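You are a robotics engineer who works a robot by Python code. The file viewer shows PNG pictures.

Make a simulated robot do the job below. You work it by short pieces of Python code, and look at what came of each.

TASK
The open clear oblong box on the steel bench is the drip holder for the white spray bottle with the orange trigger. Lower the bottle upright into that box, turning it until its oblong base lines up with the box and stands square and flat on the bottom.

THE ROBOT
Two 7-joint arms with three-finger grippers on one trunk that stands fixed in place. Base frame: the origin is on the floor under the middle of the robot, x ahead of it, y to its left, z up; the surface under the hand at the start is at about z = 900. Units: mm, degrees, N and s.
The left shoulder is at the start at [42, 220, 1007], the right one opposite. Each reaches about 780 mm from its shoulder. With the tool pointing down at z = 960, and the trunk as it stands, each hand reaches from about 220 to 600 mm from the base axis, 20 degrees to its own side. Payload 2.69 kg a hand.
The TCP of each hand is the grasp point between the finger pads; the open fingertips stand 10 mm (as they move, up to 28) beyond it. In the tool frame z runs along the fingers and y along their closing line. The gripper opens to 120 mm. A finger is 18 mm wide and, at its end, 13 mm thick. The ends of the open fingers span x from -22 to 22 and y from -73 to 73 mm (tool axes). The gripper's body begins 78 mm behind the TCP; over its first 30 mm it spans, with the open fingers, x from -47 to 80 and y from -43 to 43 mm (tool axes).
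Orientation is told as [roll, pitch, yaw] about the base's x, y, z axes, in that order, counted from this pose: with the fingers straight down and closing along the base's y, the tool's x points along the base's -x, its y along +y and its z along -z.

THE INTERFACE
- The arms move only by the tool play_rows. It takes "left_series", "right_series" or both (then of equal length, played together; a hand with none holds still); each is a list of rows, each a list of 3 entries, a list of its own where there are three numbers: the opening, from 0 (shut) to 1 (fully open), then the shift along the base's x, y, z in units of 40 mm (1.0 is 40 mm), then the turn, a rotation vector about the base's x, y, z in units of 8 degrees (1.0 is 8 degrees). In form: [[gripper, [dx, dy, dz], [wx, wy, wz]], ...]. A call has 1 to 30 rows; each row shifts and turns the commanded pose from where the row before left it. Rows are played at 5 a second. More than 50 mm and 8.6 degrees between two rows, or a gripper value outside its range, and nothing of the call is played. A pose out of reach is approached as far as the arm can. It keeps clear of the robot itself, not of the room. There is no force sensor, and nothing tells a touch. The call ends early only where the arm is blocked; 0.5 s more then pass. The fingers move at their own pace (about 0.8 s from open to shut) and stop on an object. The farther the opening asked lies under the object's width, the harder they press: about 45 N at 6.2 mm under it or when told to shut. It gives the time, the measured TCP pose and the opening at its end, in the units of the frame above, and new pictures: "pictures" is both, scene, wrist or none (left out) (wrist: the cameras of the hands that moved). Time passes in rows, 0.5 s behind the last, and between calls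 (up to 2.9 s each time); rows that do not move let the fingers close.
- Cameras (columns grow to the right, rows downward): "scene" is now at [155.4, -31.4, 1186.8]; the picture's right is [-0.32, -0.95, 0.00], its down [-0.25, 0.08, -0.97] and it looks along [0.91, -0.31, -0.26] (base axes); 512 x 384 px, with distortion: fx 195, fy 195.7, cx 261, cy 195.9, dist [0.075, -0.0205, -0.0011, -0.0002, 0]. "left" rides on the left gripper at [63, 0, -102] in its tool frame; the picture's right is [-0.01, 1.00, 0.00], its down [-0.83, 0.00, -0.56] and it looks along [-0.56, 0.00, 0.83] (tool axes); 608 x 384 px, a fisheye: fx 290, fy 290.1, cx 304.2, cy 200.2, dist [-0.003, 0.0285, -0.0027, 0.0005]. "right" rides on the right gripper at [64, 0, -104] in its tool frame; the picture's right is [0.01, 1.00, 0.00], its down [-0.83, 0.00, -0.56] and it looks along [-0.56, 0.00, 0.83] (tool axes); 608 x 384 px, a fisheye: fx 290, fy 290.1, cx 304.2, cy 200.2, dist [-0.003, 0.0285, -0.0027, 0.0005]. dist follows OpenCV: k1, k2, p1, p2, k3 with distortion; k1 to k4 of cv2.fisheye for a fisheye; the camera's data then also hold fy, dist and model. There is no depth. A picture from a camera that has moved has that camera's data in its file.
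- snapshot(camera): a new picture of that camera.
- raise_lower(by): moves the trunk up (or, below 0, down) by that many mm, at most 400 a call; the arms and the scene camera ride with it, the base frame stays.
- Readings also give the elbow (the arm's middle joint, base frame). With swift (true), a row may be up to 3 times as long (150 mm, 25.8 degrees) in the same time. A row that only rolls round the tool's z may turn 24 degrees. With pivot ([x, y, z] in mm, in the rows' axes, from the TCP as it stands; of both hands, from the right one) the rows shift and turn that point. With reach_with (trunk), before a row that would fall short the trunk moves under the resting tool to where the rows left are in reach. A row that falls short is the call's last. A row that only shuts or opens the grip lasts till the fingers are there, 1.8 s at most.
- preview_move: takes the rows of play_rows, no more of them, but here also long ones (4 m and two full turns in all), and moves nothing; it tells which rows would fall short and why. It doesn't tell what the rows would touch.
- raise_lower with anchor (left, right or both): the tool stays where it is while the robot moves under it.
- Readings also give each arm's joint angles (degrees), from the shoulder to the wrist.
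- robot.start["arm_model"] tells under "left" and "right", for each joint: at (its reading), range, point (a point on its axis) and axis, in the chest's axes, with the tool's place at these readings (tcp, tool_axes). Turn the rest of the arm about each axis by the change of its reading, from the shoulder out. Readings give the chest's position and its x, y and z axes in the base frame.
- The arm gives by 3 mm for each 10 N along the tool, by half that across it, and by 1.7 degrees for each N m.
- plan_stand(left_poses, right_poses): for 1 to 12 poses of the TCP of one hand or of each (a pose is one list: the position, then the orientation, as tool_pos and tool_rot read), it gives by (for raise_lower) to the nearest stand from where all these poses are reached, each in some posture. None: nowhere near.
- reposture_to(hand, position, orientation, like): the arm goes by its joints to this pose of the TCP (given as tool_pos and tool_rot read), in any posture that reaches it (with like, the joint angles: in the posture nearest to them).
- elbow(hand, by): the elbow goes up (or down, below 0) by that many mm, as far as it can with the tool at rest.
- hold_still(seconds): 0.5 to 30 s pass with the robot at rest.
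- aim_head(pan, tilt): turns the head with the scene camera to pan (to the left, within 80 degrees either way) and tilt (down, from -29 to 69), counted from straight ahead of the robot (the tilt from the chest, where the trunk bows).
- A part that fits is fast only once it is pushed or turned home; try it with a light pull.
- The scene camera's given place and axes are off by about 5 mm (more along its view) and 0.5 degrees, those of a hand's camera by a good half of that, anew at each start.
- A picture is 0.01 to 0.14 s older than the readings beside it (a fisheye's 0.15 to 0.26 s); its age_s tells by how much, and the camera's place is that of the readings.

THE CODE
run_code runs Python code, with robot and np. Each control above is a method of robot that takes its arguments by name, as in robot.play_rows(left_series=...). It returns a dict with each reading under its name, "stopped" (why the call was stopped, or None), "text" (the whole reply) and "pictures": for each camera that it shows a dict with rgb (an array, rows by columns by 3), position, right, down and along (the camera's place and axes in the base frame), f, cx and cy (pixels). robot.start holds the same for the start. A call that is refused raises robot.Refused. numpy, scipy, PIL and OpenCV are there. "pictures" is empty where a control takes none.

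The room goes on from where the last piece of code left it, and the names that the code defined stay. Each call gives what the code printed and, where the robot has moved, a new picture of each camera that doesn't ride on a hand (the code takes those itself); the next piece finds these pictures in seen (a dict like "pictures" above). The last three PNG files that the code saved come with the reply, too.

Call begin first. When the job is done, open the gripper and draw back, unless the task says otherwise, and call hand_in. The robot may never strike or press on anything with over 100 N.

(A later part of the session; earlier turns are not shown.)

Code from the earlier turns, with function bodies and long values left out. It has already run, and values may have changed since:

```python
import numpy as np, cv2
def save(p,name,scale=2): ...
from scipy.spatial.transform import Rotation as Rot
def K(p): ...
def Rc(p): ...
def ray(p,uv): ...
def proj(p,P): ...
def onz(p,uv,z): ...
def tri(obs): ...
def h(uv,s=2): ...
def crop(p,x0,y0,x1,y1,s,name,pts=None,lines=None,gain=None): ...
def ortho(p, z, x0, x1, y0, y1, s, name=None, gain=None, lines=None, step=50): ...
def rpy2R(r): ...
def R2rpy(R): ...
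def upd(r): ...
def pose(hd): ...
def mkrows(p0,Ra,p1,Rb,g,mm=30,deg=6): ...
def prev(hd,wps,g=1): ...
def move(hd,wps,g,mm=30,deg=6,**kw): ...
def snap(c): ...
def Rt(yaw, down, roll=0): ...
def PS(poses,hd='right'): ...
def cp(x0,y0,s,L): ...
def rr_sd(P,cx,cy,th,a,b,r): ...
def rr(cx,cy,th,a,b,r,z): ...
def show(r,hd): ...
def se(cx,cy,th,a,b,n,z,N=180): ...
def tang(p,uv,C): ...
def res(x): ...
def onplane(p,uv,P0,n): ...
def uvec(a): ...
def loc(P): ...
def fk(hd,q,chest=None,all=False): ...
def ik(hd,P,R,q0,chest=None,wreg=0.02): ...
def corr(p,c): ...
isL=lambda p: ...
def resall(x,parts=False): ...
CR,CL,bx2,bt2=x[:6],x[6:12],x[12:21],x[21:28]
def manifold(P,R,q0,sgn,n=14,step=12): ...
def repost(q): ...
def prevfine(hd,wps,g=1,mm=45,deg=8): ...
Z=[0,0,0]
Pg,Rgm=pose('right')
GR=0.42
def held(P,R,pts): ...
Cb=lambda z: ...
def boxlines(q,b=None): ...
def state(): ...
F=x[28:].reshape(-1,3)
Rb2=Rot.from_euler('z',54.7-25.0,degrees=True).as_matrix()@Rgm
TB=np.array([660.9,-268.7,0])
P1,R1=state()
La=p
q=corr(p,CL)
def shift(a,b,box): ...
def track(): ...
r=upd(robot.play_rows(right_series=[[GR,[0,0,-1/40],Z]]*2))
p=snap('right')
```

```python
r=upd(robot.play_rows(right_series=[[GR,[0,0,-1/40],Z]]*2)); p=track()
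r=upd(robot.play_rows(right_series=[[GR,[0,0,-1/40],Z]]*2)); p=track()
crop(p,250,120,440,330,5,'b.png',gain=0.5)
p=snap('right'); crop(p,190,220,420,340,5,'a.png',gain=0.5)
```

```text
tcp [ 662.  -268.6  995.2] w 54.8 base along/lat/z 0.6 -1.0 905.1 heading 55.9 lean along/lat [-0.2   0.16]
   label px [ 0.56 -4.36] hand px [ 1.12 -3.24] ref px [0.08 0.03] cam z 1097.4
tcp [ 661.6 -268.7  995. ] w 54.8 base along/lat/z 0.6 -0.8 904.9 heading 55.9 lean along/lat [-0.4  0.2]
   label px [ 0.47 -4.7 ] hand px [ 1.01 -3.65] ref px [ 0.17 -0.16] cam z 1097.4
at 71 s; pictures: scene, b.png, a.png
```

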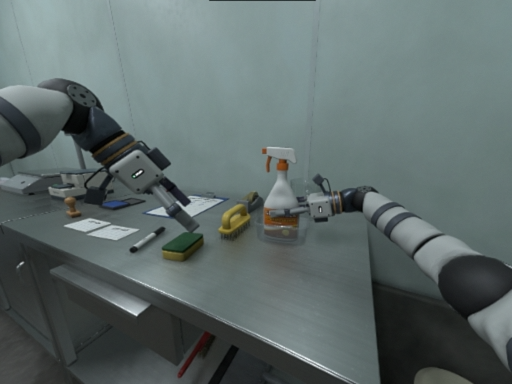

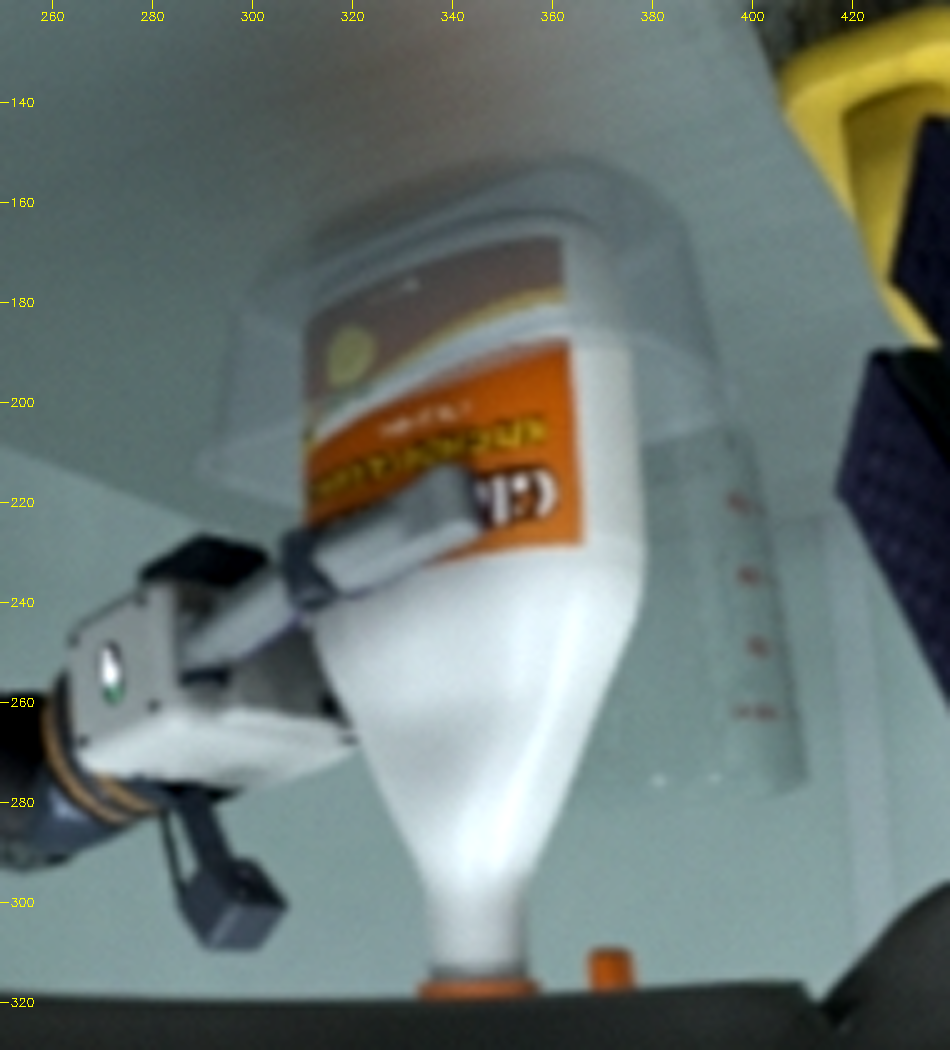

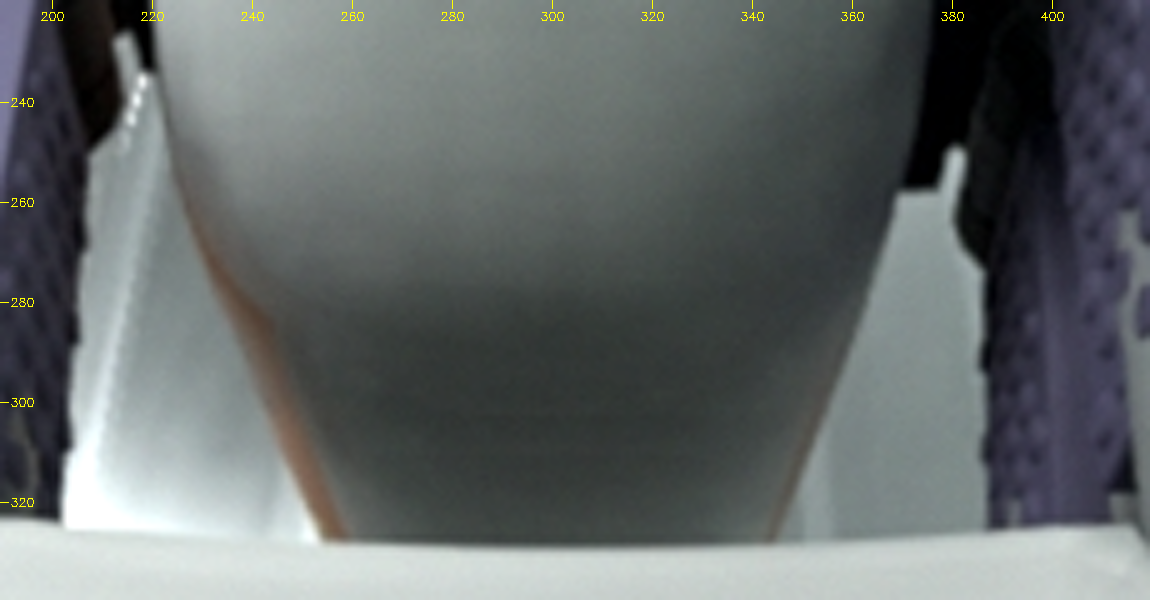

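```python
r=upd(robot.play_rows(right_series=[[GR,[0,0,1.5/40],Z]]*2)); p=track()
r=upd(robot.play_rows(right_series=[[g,Z,Z] for g in [0.46,0.49,0.52,0.56,0.62,0.68,0.72,0.72,0.72]])); show(r,'right'); p=track()
crop(p,250,120,440,330,5,'b.png',gain=0.5)
p=snap('right'); save(p,'a.png')
print(prev('right',[(pose('right')[0]-100*Rb2[:,2]+[0,0,10],Rb2)],g=0.72))
```

```text
tcp [ 661.7 -268.6  995.1] w 54.8 base along/lat/z 0.6 -0.7 905.0 heading 55.9 lean along/lat [-0.3   0.12]
   label px [ 0.46 -4.96] hand px [ 0.92 -3.67] ref px [ 0.14 -0.33] cam z 1097.9
stopped None t 75.5 right [661.7, -268.3, 993.3] [0.2, 77.8, -123.6] w 86.4 q [103.4, 39.0, 128.5, 37.0, 129.8, 68.6, -70.0] el [281.3, -383.8, 989.3] chest [24.0, -0.0, 1015.9]
  > right joints allow a turn about the tool's z of: [250.0, -100.0]
tcp [ 661.6 -268.4  993.3] w 86.4 base along/lat/z 0.4 -0.5 903.2 heading 56.1 lean along/lat [-0.1   0.15]
   label px [ 0.53 -4.93] hand px [ 0.71 -5.07] ref px [ 0.15 -0.35] cam z 1097.8
every row is in reach
at 76 s; pictures: scene, b.png, a.png
```

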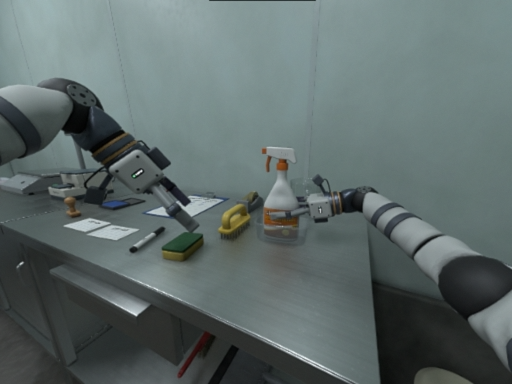

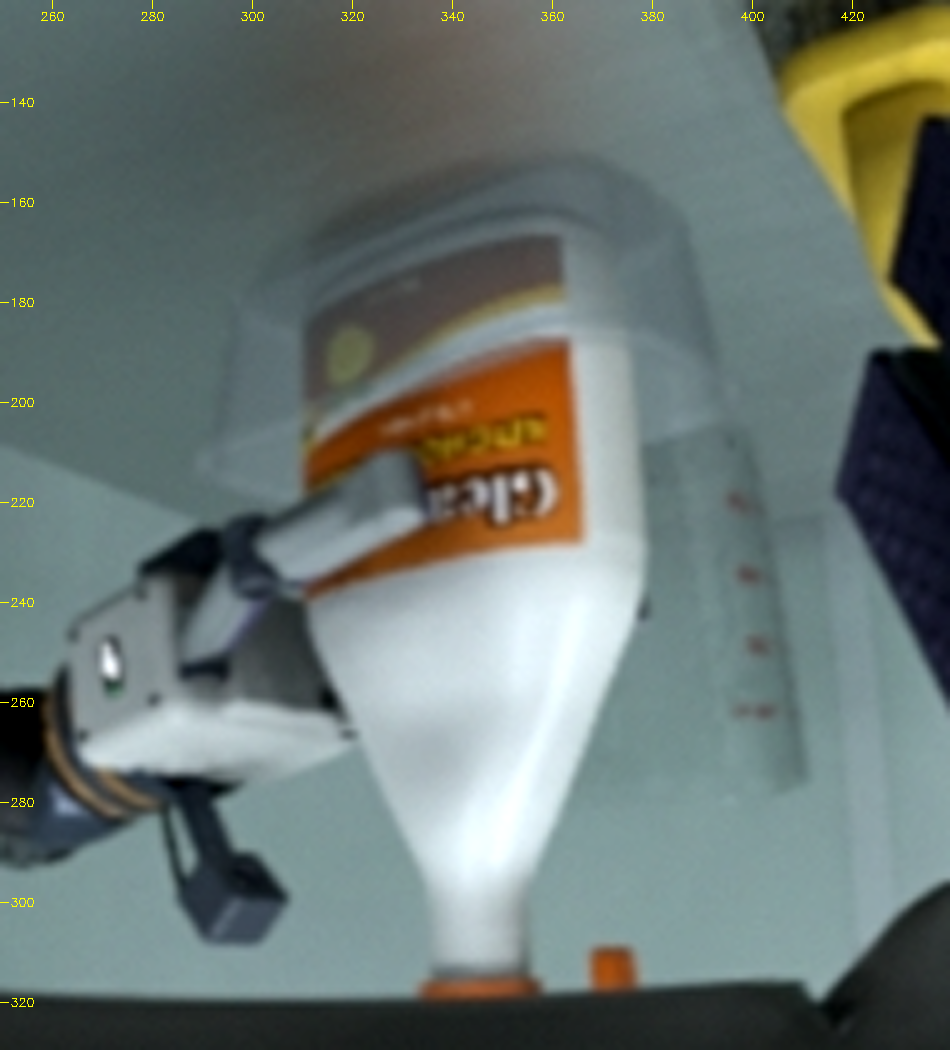

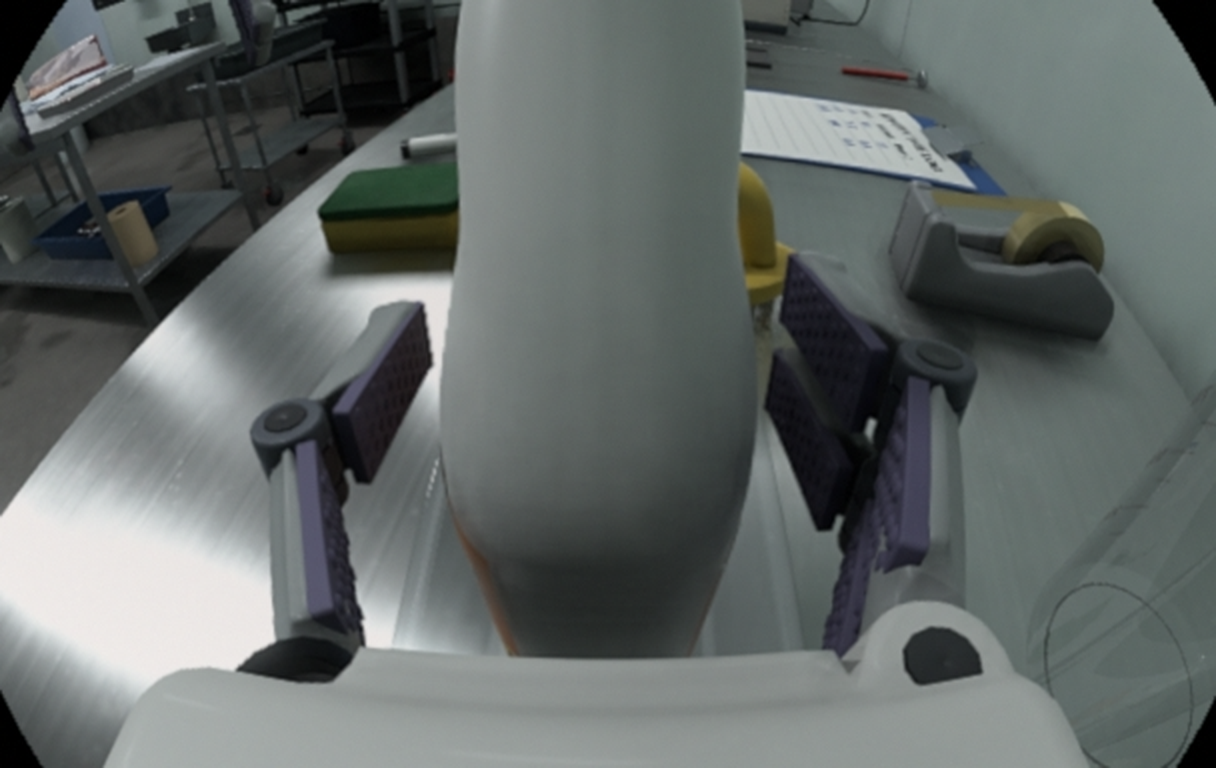

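```python
P,R=pose('right')
move('right',[(P-20*R[:,2]+[0,0,8],R),(P-125*R[:,2]+[0,0,12],R)],0.72,mm=8)
upd(robot.hold_still(seconds=1))
p=snap('right'); Ve=p; q=corr(p,CR); save(p,'a.png')
Cn=lambda z: se(661.3,-269.6,54.7,*bt2[3:6],z)
crop(p,220,60,385,290,5,'b.png',gain=0.5,lines=boxlines(q)+[proj(q,Cn(1002))])
p=snap('left'); crop(p,250,120,440,330,5,'c.png',gain=0.5)
```

```text
stopped None t 79.8 right [593.2, -371.6, 1031.3] [0.1, 77.8, -123.7] w 86.4 q [109.0, 53.5, 124.4, 39.2, 137.1, 80.0, -69.4] el [235.9, -441.5, 1010.1] chest [25.2, 0.8, 1011.9]
  > right joints allow a turn about the tool's z of: [250.0, -100.0]
at 81 s; pictures: scene, a.png, b.png, c.png
```

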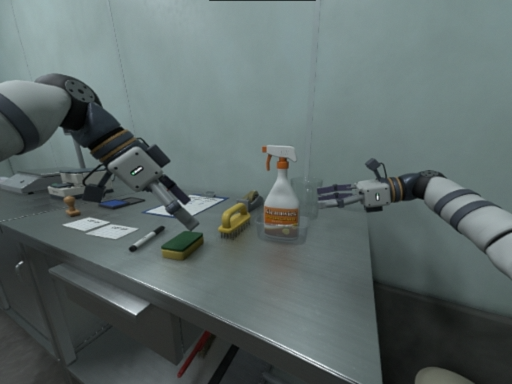

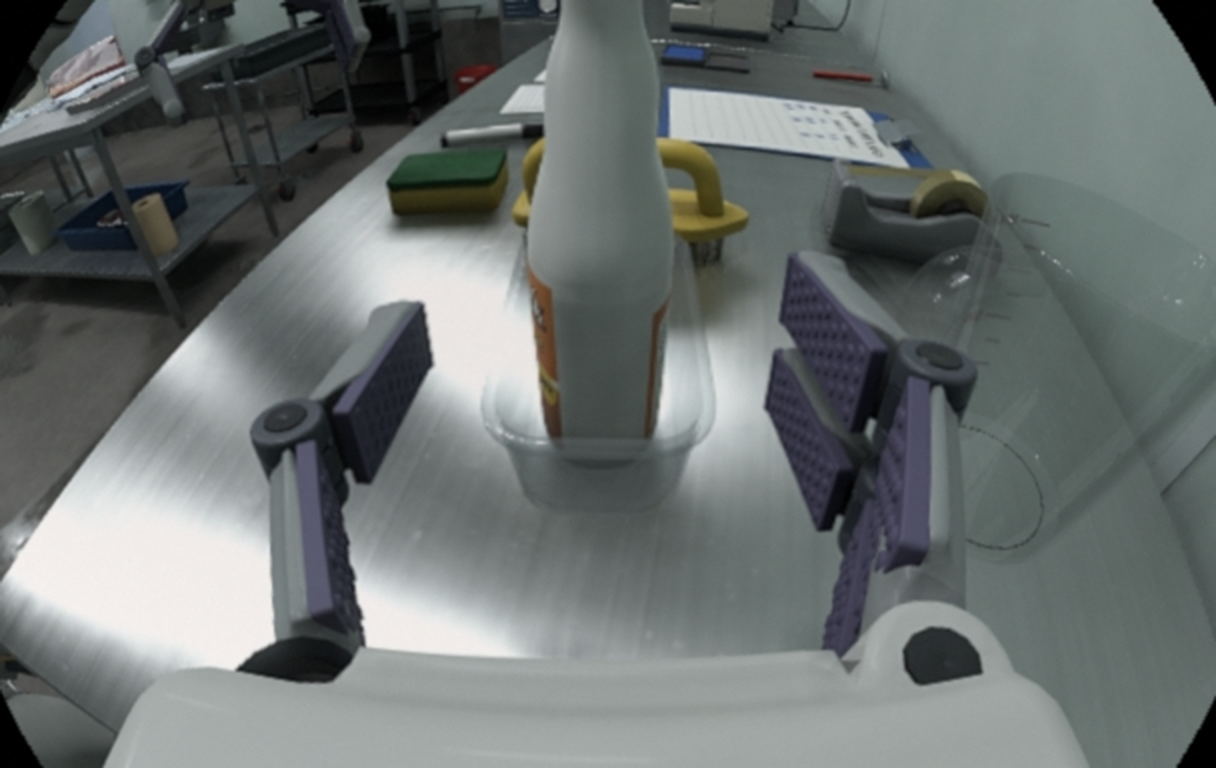

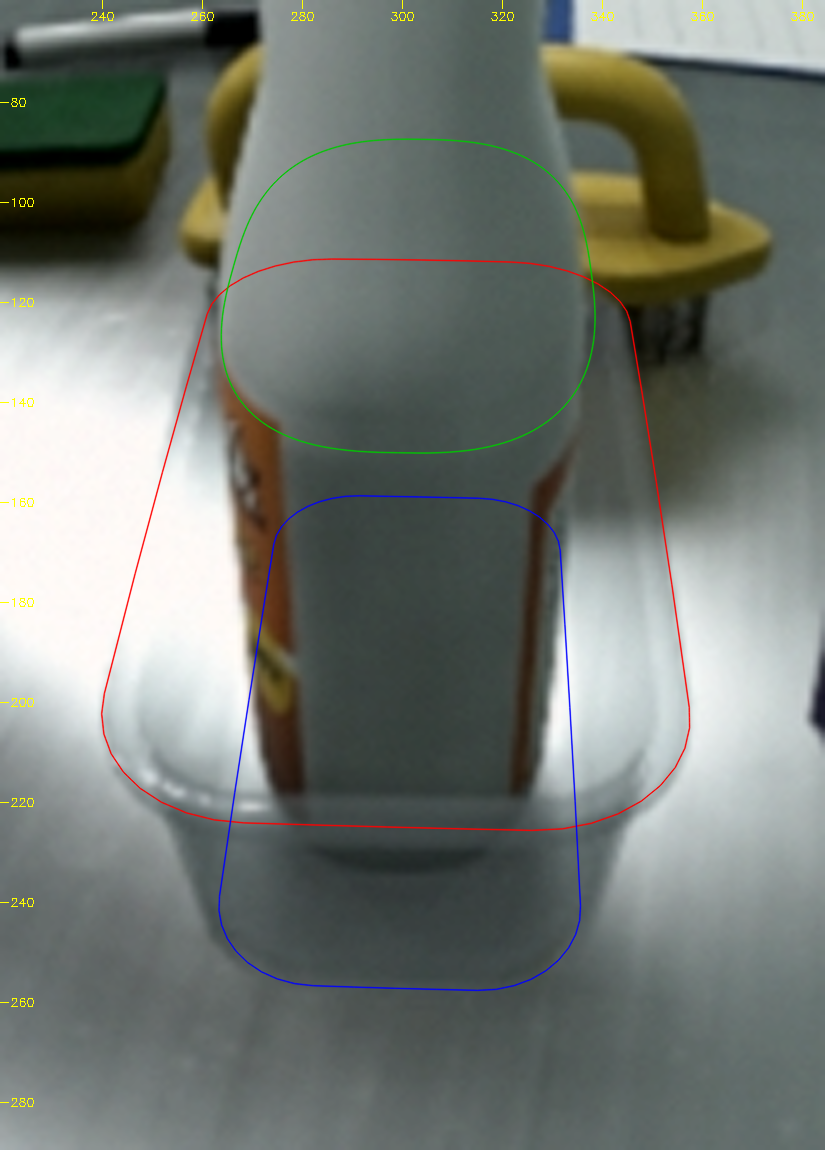

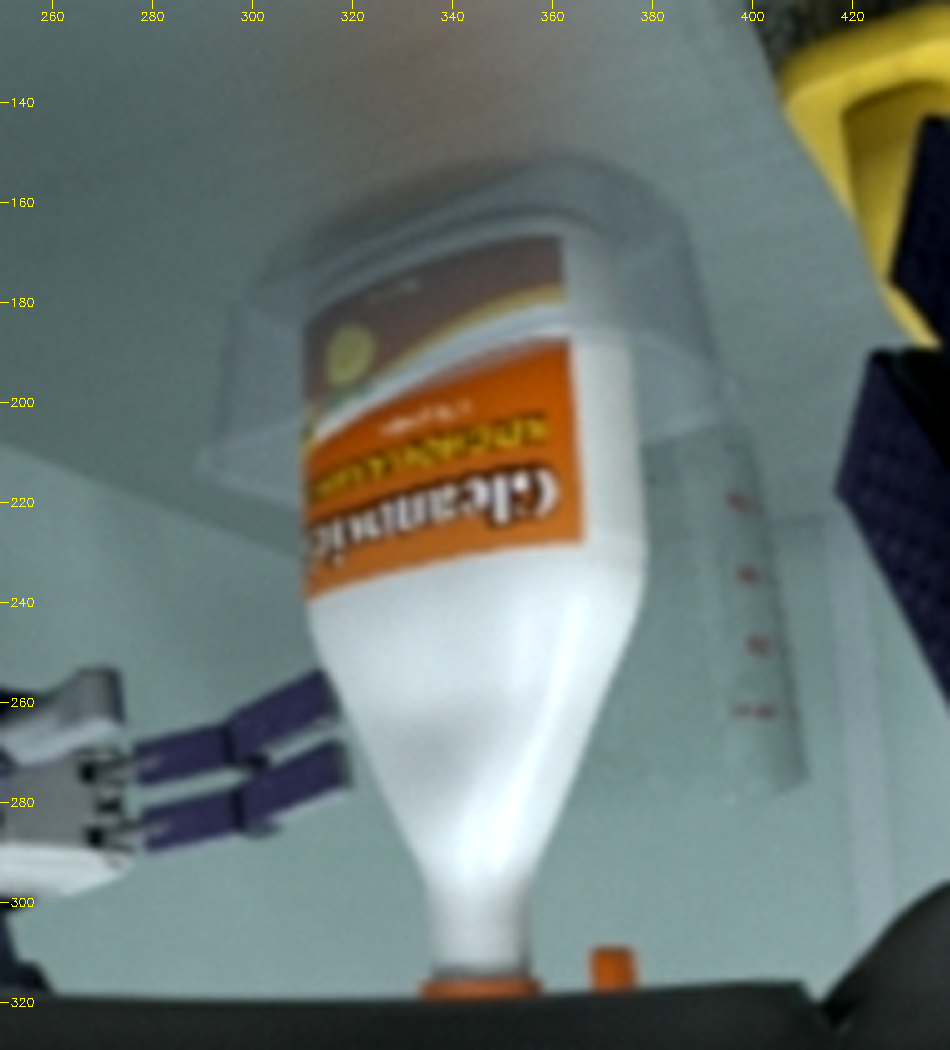

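```python
qe=corr(Ve,CR); dz=3.5
A=onz(qe,cp(220,60,5,(281,422)),F[4][2]+dz); Bk=onz(qe,cp(220,60,5,(535,482)),F[2][2]+dz)
Gc=onz(corr(p,CL),cp(250,120,5,(583,541)),998.25+dz)
print(A,Bk,Gc)
print('turn from rear label corners',np.degrees(np.arctan2(*(Bk-A)[[1,0]])-np.arctan2(*(F[2]-F[4])[[1,0]])))
print('front label heading',np.degrees(np.arctan2(*(Gc-A)[[1,0]])),'box',bx2[2])
wv=[((520,-420,1060),Rt(45,12,180)),((470,-430,1090),Rt(35,12,180))]
t=prev('right',wv,0.72); print(t)
if 'every row' in t:
    move('right',wv[:1],0.72,mm=15); move('right',wv[1:],1,mm=15)
upd(robot.hold_still(seconds=2))
p2=snap('left'); print('label shift',shift(p,p2,(320,195,372,240)))
save(snap('right'),'a.png'); crop(snap('scene'),200,120,380,270,6,'b.png',gain=0.5)
```

```text
[ 620.53 -299.01 1003.27] [ 652.16 -316.16  990.48] [ 675.61 -227.44 1001.75]
turn from rear label corners 31.33193997519163
front label heading 52.41883327545094 box 54.730383066703304
every row is in reach
stopped None t 82.5 right [518.8, -418.2, 1062.1] [0.9, 78.1, -134.5] w 86.4 q [101.3, 78.6, 126.4, 71.8, 141.8, 63.8, -56.5] el [123.7, -500.0, 1004.2] chest [25.1, 0.8, 1011.9]
  > right joints allow a turn about the tool's z of: [230.0, -120.0]
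stopped None t 83.8 right [470.3, -430.9, 1088.6] [-1.8, 77.9, -146.5] w 120.4 q [101.8, 92.9, 126.1, 89.1, 140.0, 53.3, -44.6] el [54.8, -512.4, 1018.6] chest [25.4, 0.8, 1011.9]
  > right joints allow a turn about the tool's z of: [220.0, -120.0]
label shift [-0.02  0.01]
at 86 s; pictures: scene, a.png, b.png
```

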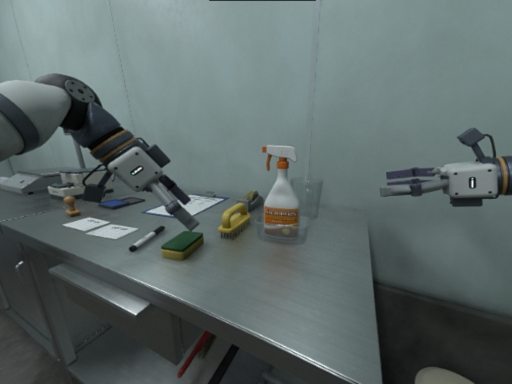

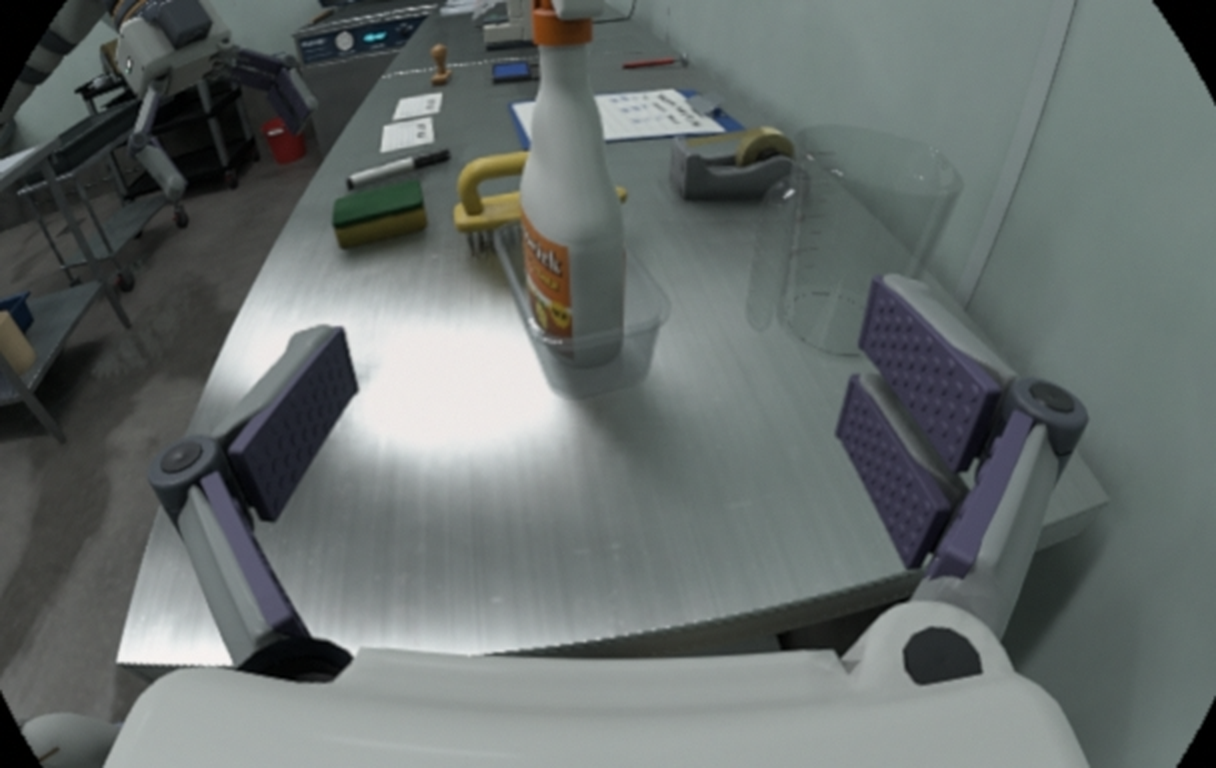

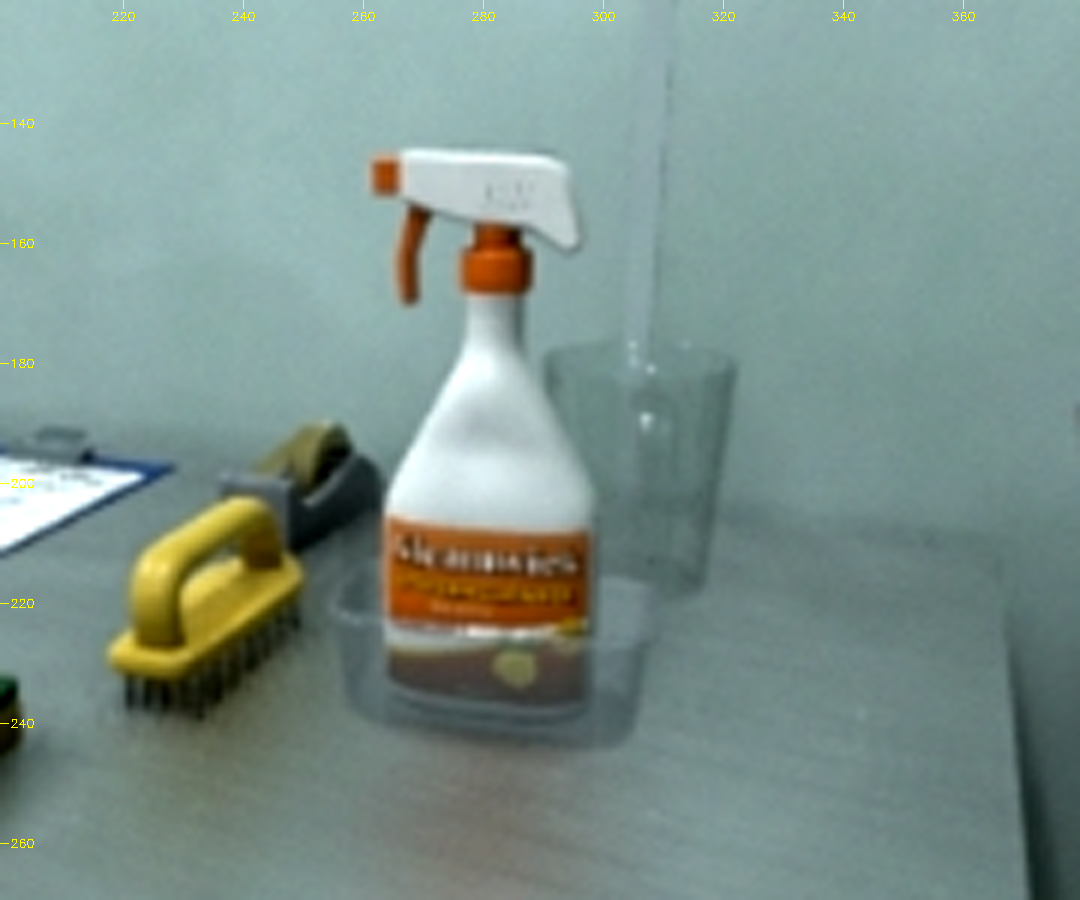

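Request:
hand_in()

```text
Handed in.
```

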